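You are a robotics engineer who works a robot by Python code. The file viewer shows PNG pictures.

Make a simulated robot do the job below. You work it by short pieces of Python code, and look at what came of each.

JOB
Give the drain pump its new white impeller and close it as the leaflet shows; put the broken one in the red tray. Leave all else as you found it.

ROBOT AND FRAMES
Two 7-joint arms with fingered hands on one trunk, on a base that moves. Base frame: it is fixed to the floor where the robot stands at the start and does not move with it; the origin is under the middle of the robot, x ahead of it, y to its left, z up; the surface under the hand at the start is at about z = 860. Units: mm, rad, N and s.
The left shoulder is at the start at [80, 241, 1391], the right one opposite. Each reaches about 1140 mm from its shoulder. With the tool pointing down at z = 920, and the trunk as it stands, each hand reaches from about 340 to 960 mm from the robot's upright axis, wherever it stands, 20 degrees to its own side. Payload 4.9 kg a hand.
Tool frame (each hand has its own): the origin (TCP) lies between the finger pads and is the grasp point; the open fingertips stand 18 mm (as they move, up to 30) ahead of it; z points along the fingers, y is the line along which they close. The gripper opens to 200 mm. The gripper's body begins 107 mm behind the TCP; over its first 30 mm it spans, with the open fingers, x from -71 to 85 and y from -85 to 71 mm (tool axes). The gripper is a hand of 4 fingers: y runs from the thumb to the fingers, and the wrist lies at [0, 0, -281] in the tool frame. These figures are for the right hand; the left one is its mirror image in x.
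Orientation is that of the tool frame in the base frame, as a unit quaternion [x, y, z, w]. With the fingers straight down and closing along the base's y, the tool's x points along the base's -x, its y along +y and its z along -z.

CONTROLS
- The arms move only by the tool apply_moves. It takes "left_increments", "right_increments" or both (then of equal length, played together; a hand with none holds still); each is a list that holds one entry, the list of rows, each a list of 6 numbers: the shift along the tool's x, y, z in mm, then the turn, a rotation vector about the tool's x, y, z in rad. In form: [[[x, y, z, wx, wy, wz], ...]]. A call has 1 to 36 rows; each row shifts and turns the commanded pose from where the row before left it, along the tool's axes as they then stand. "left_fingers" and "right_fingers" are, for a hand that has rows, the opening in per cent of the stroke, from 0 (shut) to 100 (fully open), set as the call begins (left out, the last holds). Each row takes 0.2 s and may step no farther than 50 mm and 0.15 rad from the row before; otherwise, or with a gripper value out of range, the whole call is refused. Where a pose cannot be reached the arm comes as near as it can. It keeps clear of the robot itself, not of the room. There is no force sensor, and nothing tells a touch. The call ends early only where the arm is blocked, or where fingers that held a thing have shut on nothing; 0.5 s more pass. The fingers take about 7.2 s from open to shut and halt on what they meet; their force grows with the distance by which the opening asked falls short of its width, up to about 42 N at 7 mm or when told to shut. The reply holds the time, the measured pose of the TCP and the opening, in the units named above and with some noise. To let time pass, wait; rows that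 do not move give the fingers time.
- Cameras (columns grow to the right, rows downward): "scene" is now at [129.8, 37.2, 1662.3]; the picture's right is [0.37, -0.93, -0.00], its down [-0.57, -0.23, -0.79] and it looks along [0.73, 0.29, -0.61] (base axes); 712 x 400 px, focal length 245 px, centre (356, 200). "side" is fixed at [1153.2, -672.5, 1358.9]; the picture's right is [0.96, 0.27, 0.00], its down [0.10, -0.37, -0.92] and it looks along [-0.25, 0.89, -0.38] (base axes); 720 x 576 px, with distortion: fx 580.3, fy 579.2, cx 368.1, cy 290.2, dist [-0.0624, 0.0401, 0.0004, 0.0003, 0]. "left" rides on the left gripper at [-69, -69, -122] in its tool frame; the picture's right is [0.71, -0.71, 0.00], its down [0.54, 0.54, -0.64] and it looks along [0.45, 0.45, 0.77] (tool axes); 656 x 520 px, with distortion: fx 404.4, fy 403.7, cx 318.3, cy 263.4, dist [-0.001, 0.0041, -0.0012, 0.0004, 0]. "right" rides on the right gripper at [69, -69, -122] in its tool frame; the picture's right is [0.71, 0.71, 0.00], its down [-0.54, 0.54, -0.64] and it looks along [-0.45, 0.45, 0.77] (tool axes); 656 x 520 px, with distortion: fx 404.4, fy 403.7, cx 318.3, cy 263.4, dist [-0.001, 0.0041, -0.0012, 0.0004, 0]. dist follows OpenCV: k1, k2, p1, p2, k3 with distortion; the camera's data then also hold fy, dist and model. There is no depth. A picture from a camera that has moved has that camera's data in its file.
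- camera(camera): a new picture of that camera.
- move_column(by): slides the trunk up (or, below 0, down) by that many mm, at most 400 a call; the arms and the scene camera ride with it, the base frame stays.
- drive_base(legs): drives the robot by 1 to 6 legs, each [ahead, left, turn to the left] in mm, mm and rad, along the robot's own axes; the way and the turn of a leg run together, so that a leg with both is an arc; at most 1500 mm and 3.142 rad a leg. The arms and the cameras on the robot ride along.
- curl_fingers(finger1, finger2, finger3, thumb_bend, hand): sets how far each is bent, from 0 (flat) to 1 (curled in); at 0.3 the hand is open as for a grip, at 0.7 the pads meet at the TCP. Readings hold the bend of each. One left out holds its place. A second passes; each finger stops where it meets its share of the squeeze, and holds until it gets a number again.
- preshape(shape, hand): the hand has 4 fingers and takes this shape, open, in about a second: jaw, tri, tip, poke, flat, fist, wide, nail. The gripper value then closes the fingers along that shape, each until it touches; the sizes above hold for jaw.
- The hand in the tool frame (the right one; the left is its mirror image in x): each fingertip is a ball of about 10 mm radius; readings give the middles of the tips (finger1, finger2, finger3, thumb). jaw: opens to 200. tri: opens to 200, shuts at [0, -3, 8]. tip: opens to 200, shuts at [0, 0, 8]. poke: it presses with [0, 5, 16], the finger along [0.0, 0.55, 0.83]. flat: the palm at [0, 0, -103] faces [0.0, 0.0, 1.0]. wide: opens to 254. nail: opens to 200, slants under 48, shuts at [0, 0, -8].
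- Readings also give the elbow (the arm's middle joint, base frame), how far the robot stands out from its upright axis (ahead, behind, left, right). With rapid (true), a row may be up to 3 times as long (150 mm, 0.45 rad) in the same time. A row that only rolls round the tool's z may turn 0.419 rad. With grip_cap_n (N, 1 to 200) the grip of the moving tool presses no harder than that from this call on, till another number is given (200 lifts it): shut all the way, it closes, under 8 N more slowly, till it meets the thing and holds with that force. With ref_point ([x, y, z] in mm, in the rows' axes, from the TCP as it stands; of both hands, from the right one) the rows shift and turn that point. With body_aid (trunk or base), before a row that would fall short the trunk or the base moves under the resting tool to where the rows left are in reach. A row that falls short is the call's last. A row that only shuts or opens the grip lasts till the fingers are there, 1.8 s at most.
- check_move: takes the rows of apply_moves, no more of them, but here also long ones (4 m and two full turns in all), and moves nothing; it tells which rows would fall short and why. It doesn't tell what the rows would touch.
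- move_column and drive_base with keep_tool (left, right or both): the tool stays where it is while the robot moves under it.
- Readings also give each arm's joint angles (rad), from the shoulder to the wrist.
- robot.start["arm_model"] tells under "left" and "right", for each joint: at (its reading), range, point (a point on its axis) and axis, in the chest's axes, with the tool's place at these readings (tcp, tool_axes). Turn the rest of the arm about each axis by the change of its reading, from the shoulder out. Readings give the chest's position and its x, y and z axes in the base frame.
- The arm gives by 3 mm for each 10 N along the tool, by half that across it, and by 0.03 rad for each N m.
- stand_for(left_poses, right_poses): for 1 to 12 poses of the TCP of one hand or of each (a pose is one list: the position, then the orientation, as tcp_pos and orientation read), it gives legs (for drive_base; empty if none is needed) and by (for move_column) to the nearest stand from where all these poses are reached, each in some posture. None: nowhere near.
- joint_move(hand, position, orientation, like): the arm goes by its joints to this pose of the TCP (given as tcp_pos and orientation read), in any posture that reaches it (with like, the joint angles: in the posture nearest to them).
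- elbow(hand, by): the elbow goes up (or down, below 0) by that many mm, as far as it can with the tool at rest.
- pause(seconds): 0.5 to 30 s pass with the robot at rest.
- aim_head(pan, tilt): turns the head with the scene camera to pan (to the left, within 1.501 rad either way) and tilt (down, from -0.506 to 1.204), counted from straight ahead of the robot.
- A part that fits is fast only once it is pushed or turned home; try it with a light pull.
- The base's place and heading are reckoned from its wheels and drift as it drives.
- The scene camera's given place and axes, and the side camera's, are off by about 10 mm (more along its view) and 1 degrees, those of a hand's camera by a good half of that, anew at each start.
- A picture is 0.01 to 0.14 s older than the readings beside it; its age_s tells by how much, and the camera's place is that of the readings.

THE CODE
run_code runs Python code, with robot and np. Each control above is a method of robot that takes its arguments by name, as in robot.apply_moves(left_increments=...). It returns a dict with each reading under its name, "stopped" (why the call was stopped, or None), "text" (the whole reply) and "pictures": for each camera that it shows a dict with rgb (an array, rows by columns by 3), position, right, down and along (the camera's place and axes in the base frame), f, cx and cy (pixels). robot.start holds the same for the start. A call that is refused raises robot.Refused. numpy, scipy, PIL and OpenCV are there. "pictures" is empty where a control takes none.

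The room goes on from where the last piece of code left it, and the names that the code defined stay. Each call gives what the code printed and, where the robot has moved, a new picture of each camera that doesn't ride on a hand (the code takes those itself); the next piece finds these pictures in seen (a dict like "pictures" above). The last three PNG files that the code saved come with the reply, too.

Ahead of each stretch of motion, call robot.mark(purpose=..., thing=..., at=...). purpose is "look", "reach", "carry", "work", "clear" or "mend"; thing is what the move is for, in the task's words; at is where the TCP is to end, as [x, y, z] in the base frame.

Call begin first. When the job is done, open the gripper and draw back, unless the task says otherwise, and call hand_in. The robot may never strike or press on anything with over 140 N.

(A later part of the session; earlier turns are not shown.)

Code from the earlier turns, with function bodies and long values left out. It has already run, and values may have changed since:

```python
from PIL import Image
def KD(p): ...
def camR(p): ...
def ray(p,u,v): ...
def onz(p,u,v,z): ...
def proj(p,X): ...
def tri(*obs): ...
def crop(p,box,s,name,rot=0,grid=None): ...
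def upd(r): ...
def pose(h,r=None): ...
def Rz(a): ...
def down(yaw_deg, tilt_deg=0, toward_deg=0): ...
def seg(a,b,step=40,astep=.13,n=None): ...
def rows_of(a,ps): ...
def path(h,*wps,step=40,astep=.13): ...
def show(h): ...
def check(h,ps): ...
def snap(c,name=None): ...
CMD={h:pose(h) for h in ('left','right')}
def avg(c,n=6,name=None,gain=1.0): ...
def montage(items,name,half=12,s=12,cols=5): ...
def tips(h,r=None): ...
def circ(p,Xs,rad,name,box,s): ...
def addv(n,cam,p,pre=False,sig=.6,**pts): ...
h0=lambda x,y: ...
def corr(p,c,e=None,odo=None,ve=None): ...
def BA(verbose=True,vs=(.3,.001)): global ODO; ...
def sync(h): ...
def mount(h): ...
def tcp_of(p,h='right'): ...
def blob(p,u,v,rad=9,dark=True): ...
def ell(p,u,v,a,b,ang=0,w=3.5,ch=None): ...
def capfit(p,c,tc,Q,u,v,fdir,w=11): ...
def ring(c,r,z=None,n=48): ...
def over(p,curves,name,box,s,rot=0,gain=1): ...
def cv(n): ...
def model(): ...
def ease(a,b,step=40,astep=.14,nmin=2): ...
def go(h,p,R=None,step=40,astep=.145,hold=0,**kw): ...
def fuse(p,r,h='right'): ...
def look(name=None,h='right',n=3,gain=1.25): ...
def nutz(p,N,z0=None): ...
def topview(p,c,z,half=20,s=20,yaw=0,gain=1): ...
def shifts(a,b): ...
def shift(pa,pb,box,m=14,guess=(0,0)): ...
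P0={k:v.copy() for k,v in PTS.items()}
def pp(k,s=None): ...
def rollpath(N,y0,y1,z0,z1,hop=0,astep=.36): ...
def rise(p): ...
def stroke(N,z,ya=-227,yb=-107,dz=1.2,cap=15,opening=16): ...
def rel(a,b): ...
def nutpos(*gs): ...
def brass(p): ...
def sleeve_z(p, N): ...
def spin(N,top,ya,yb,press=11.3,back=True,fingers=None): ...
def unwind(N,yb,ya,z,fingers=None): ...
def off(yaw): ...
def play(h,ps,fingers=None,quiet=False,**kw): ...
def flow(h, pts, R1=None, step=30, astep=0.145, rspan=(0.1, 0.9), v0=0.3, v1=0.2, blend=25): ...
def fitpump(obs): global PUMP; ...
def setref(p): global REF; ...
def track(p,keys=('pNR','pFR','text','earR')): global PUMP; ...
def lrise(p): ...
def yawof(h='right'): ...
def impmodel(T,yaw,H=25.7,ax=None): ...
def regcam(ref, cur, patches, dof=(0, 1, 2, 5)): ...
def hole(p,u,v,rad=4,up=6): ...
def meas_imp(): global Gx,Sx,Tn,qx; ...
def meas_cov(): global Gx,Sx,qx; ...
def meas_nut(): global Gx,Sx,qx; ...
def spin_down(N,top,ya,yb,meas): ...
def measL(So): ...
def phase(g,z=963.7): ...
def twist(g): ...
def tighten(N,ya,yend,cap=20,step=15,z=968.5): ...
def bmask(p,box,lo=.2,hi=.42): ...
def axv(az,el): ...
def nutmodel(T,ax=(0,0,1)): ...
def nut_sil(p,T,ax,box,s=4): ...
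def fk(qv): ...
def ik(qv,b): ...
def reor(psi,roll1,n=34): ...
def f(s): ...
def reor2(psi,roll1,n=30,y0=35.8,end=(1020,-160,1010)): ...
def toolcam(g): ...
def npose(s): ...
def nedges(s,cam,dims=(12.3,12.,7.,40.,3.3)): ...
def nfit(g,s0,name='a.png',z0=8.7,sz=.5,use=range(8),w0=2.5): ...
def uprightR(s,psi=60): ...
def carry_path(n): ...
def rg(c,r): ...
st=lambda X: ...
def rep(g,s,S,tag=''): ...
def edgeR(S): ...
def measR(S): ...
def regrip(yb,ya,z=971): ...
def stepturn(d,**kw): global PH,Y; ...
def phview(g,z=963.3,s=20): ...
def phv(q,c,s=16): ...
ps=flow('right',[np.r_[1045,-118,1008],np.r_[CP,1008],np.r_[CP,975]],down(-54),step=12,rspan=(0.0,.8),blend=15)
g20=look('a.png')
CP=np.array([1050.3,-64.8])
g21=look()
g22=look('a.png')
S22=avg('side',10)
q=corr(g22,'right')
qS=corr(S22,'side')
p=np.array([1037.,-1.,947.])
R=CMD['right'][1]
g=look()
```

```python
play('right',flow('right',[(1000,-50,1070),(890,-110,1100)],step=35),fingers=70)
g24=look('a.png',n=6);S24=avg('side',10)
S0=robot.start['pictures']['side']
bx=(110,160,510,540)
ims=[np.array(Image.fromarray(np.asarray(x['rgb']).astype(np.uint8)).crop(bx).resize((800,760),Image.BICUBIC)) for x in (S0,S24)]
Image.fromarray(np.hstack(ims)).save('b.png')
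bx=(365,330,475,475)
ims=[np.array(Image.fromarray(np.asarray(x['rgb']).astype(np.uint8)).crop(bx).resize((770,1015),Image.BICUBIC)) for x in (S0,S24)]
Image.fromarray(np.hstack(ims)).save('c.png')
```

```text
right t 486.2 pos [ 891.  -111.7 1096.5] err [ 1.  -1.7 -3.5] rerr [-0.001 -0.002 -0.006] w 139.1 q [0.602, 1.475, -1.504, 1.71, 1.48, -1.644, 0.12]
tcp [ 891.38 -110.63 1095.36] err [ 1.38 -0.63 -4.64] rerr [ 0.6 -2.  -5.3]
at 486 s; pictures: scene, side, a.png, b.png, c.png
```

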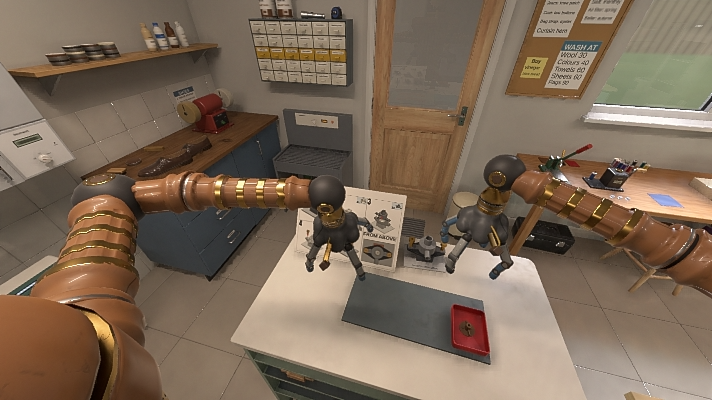

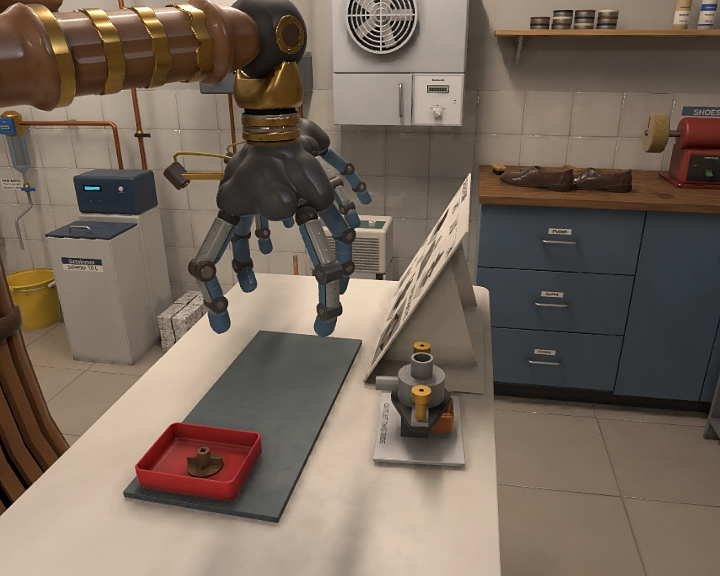

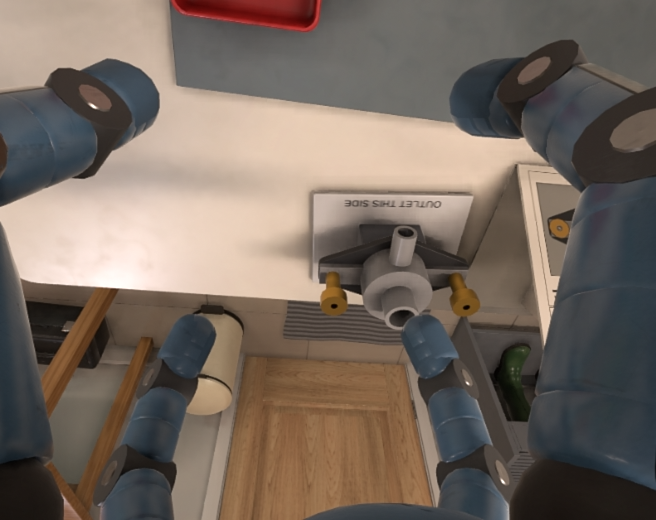

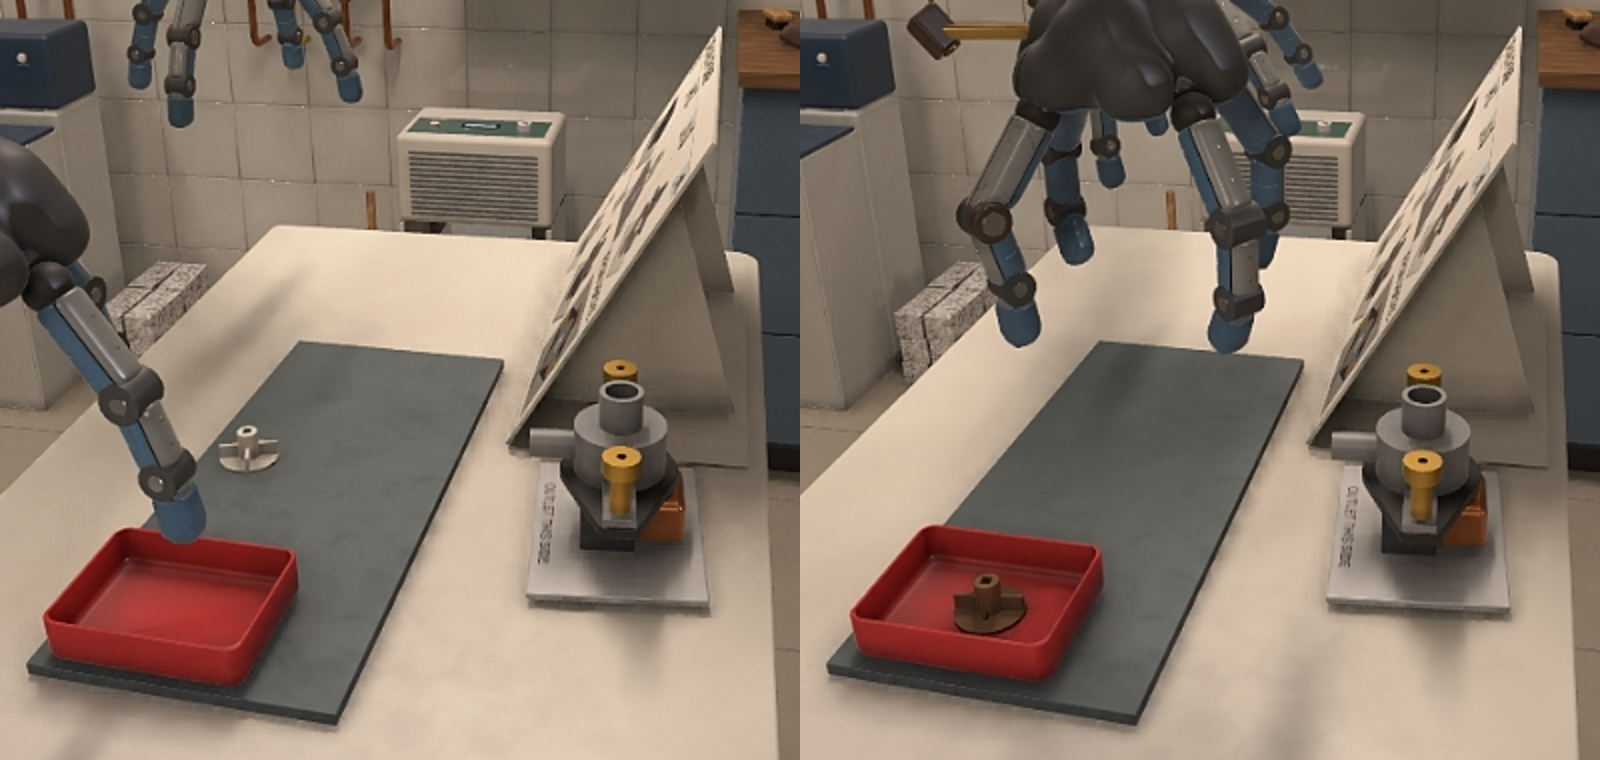

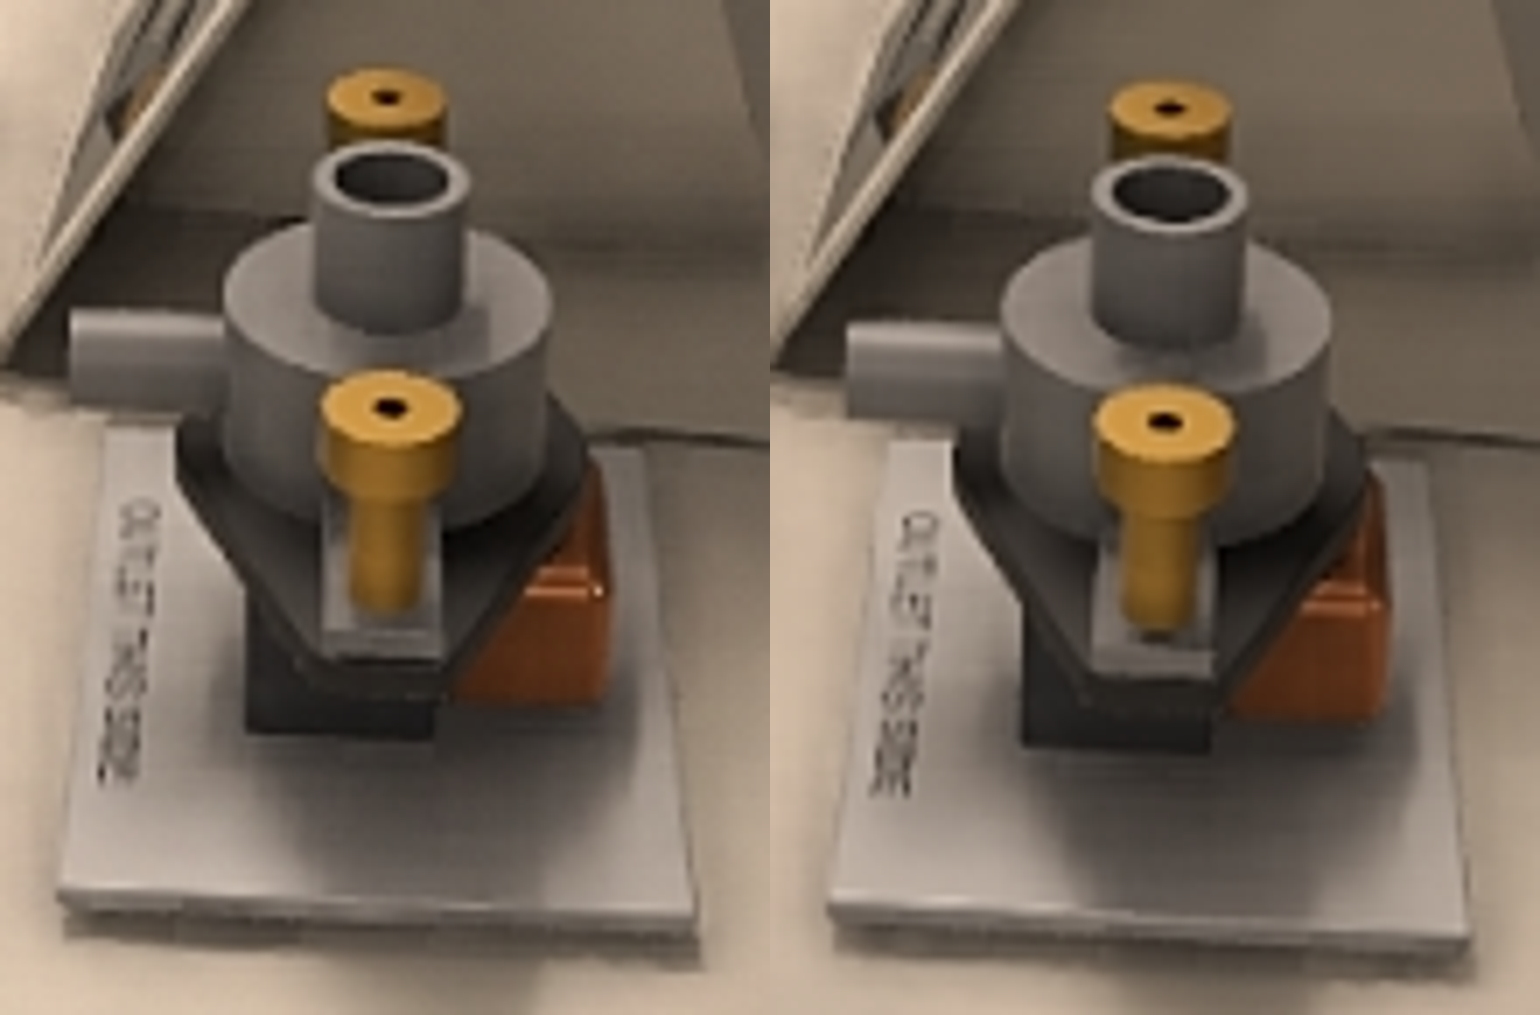

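```python
A=dict(S24);A['rgb']=np.asarray(S0['rgb']).astype(np.uint8);PUMP=np.zeros(3);setref(A);PUMP=np.array([2.,-4.,0.])
track(S24,('pNR','pFR','pNL','text'));qS=corr(S24,'side')
for k,(a,b) in dict(nutR=(9,7),nutL=(7,4),inlet=(11,6)).items():
    u,v=proj(qS,P0[k])[0].round().astype(int);pr=proj(qS,pp(k))[0]-proj(qS,P0[k])[0]
    d,c=shift(A,S24,(int(u-a),int(v-b),int(u+a+1),int(v+b+1)),4,pr);print(k,'height vs start, mm',round(-(d[1]-pr[1])*1.45,2),round(c,2))
print('tray corners moved',[(onz(qS,*(np.array(uv)+shift(A,S24,(uv[0]-7,uv[1]-7,uv[0]+8,uv[1]+8),9,np.array([3.,-2.]))[0]),897)-onz(qS,*uv,897)).round(1) for uv in ((257,436),(229,488),(134,470))])
```

```text
pump [ 2.3  -4.16] yaw 10.59 ['pNR', 'pFR', 'pNL', 'text'] res 0.16
nutR height vs start, mm -0.23 0.98
nutL height vs start, mm -0.03 0.95
inlet height vs start, mm -0.72 0.95
tray corners moved [array([1.7, 4.3, 0. ]), array([2.2, 4.3, 0. ]), array([2.4, 3.4, 0. ])]
at 486 s; pictures: none, as the robot has not moved
```

Request:
hand_in()

```text
Handed in.
```

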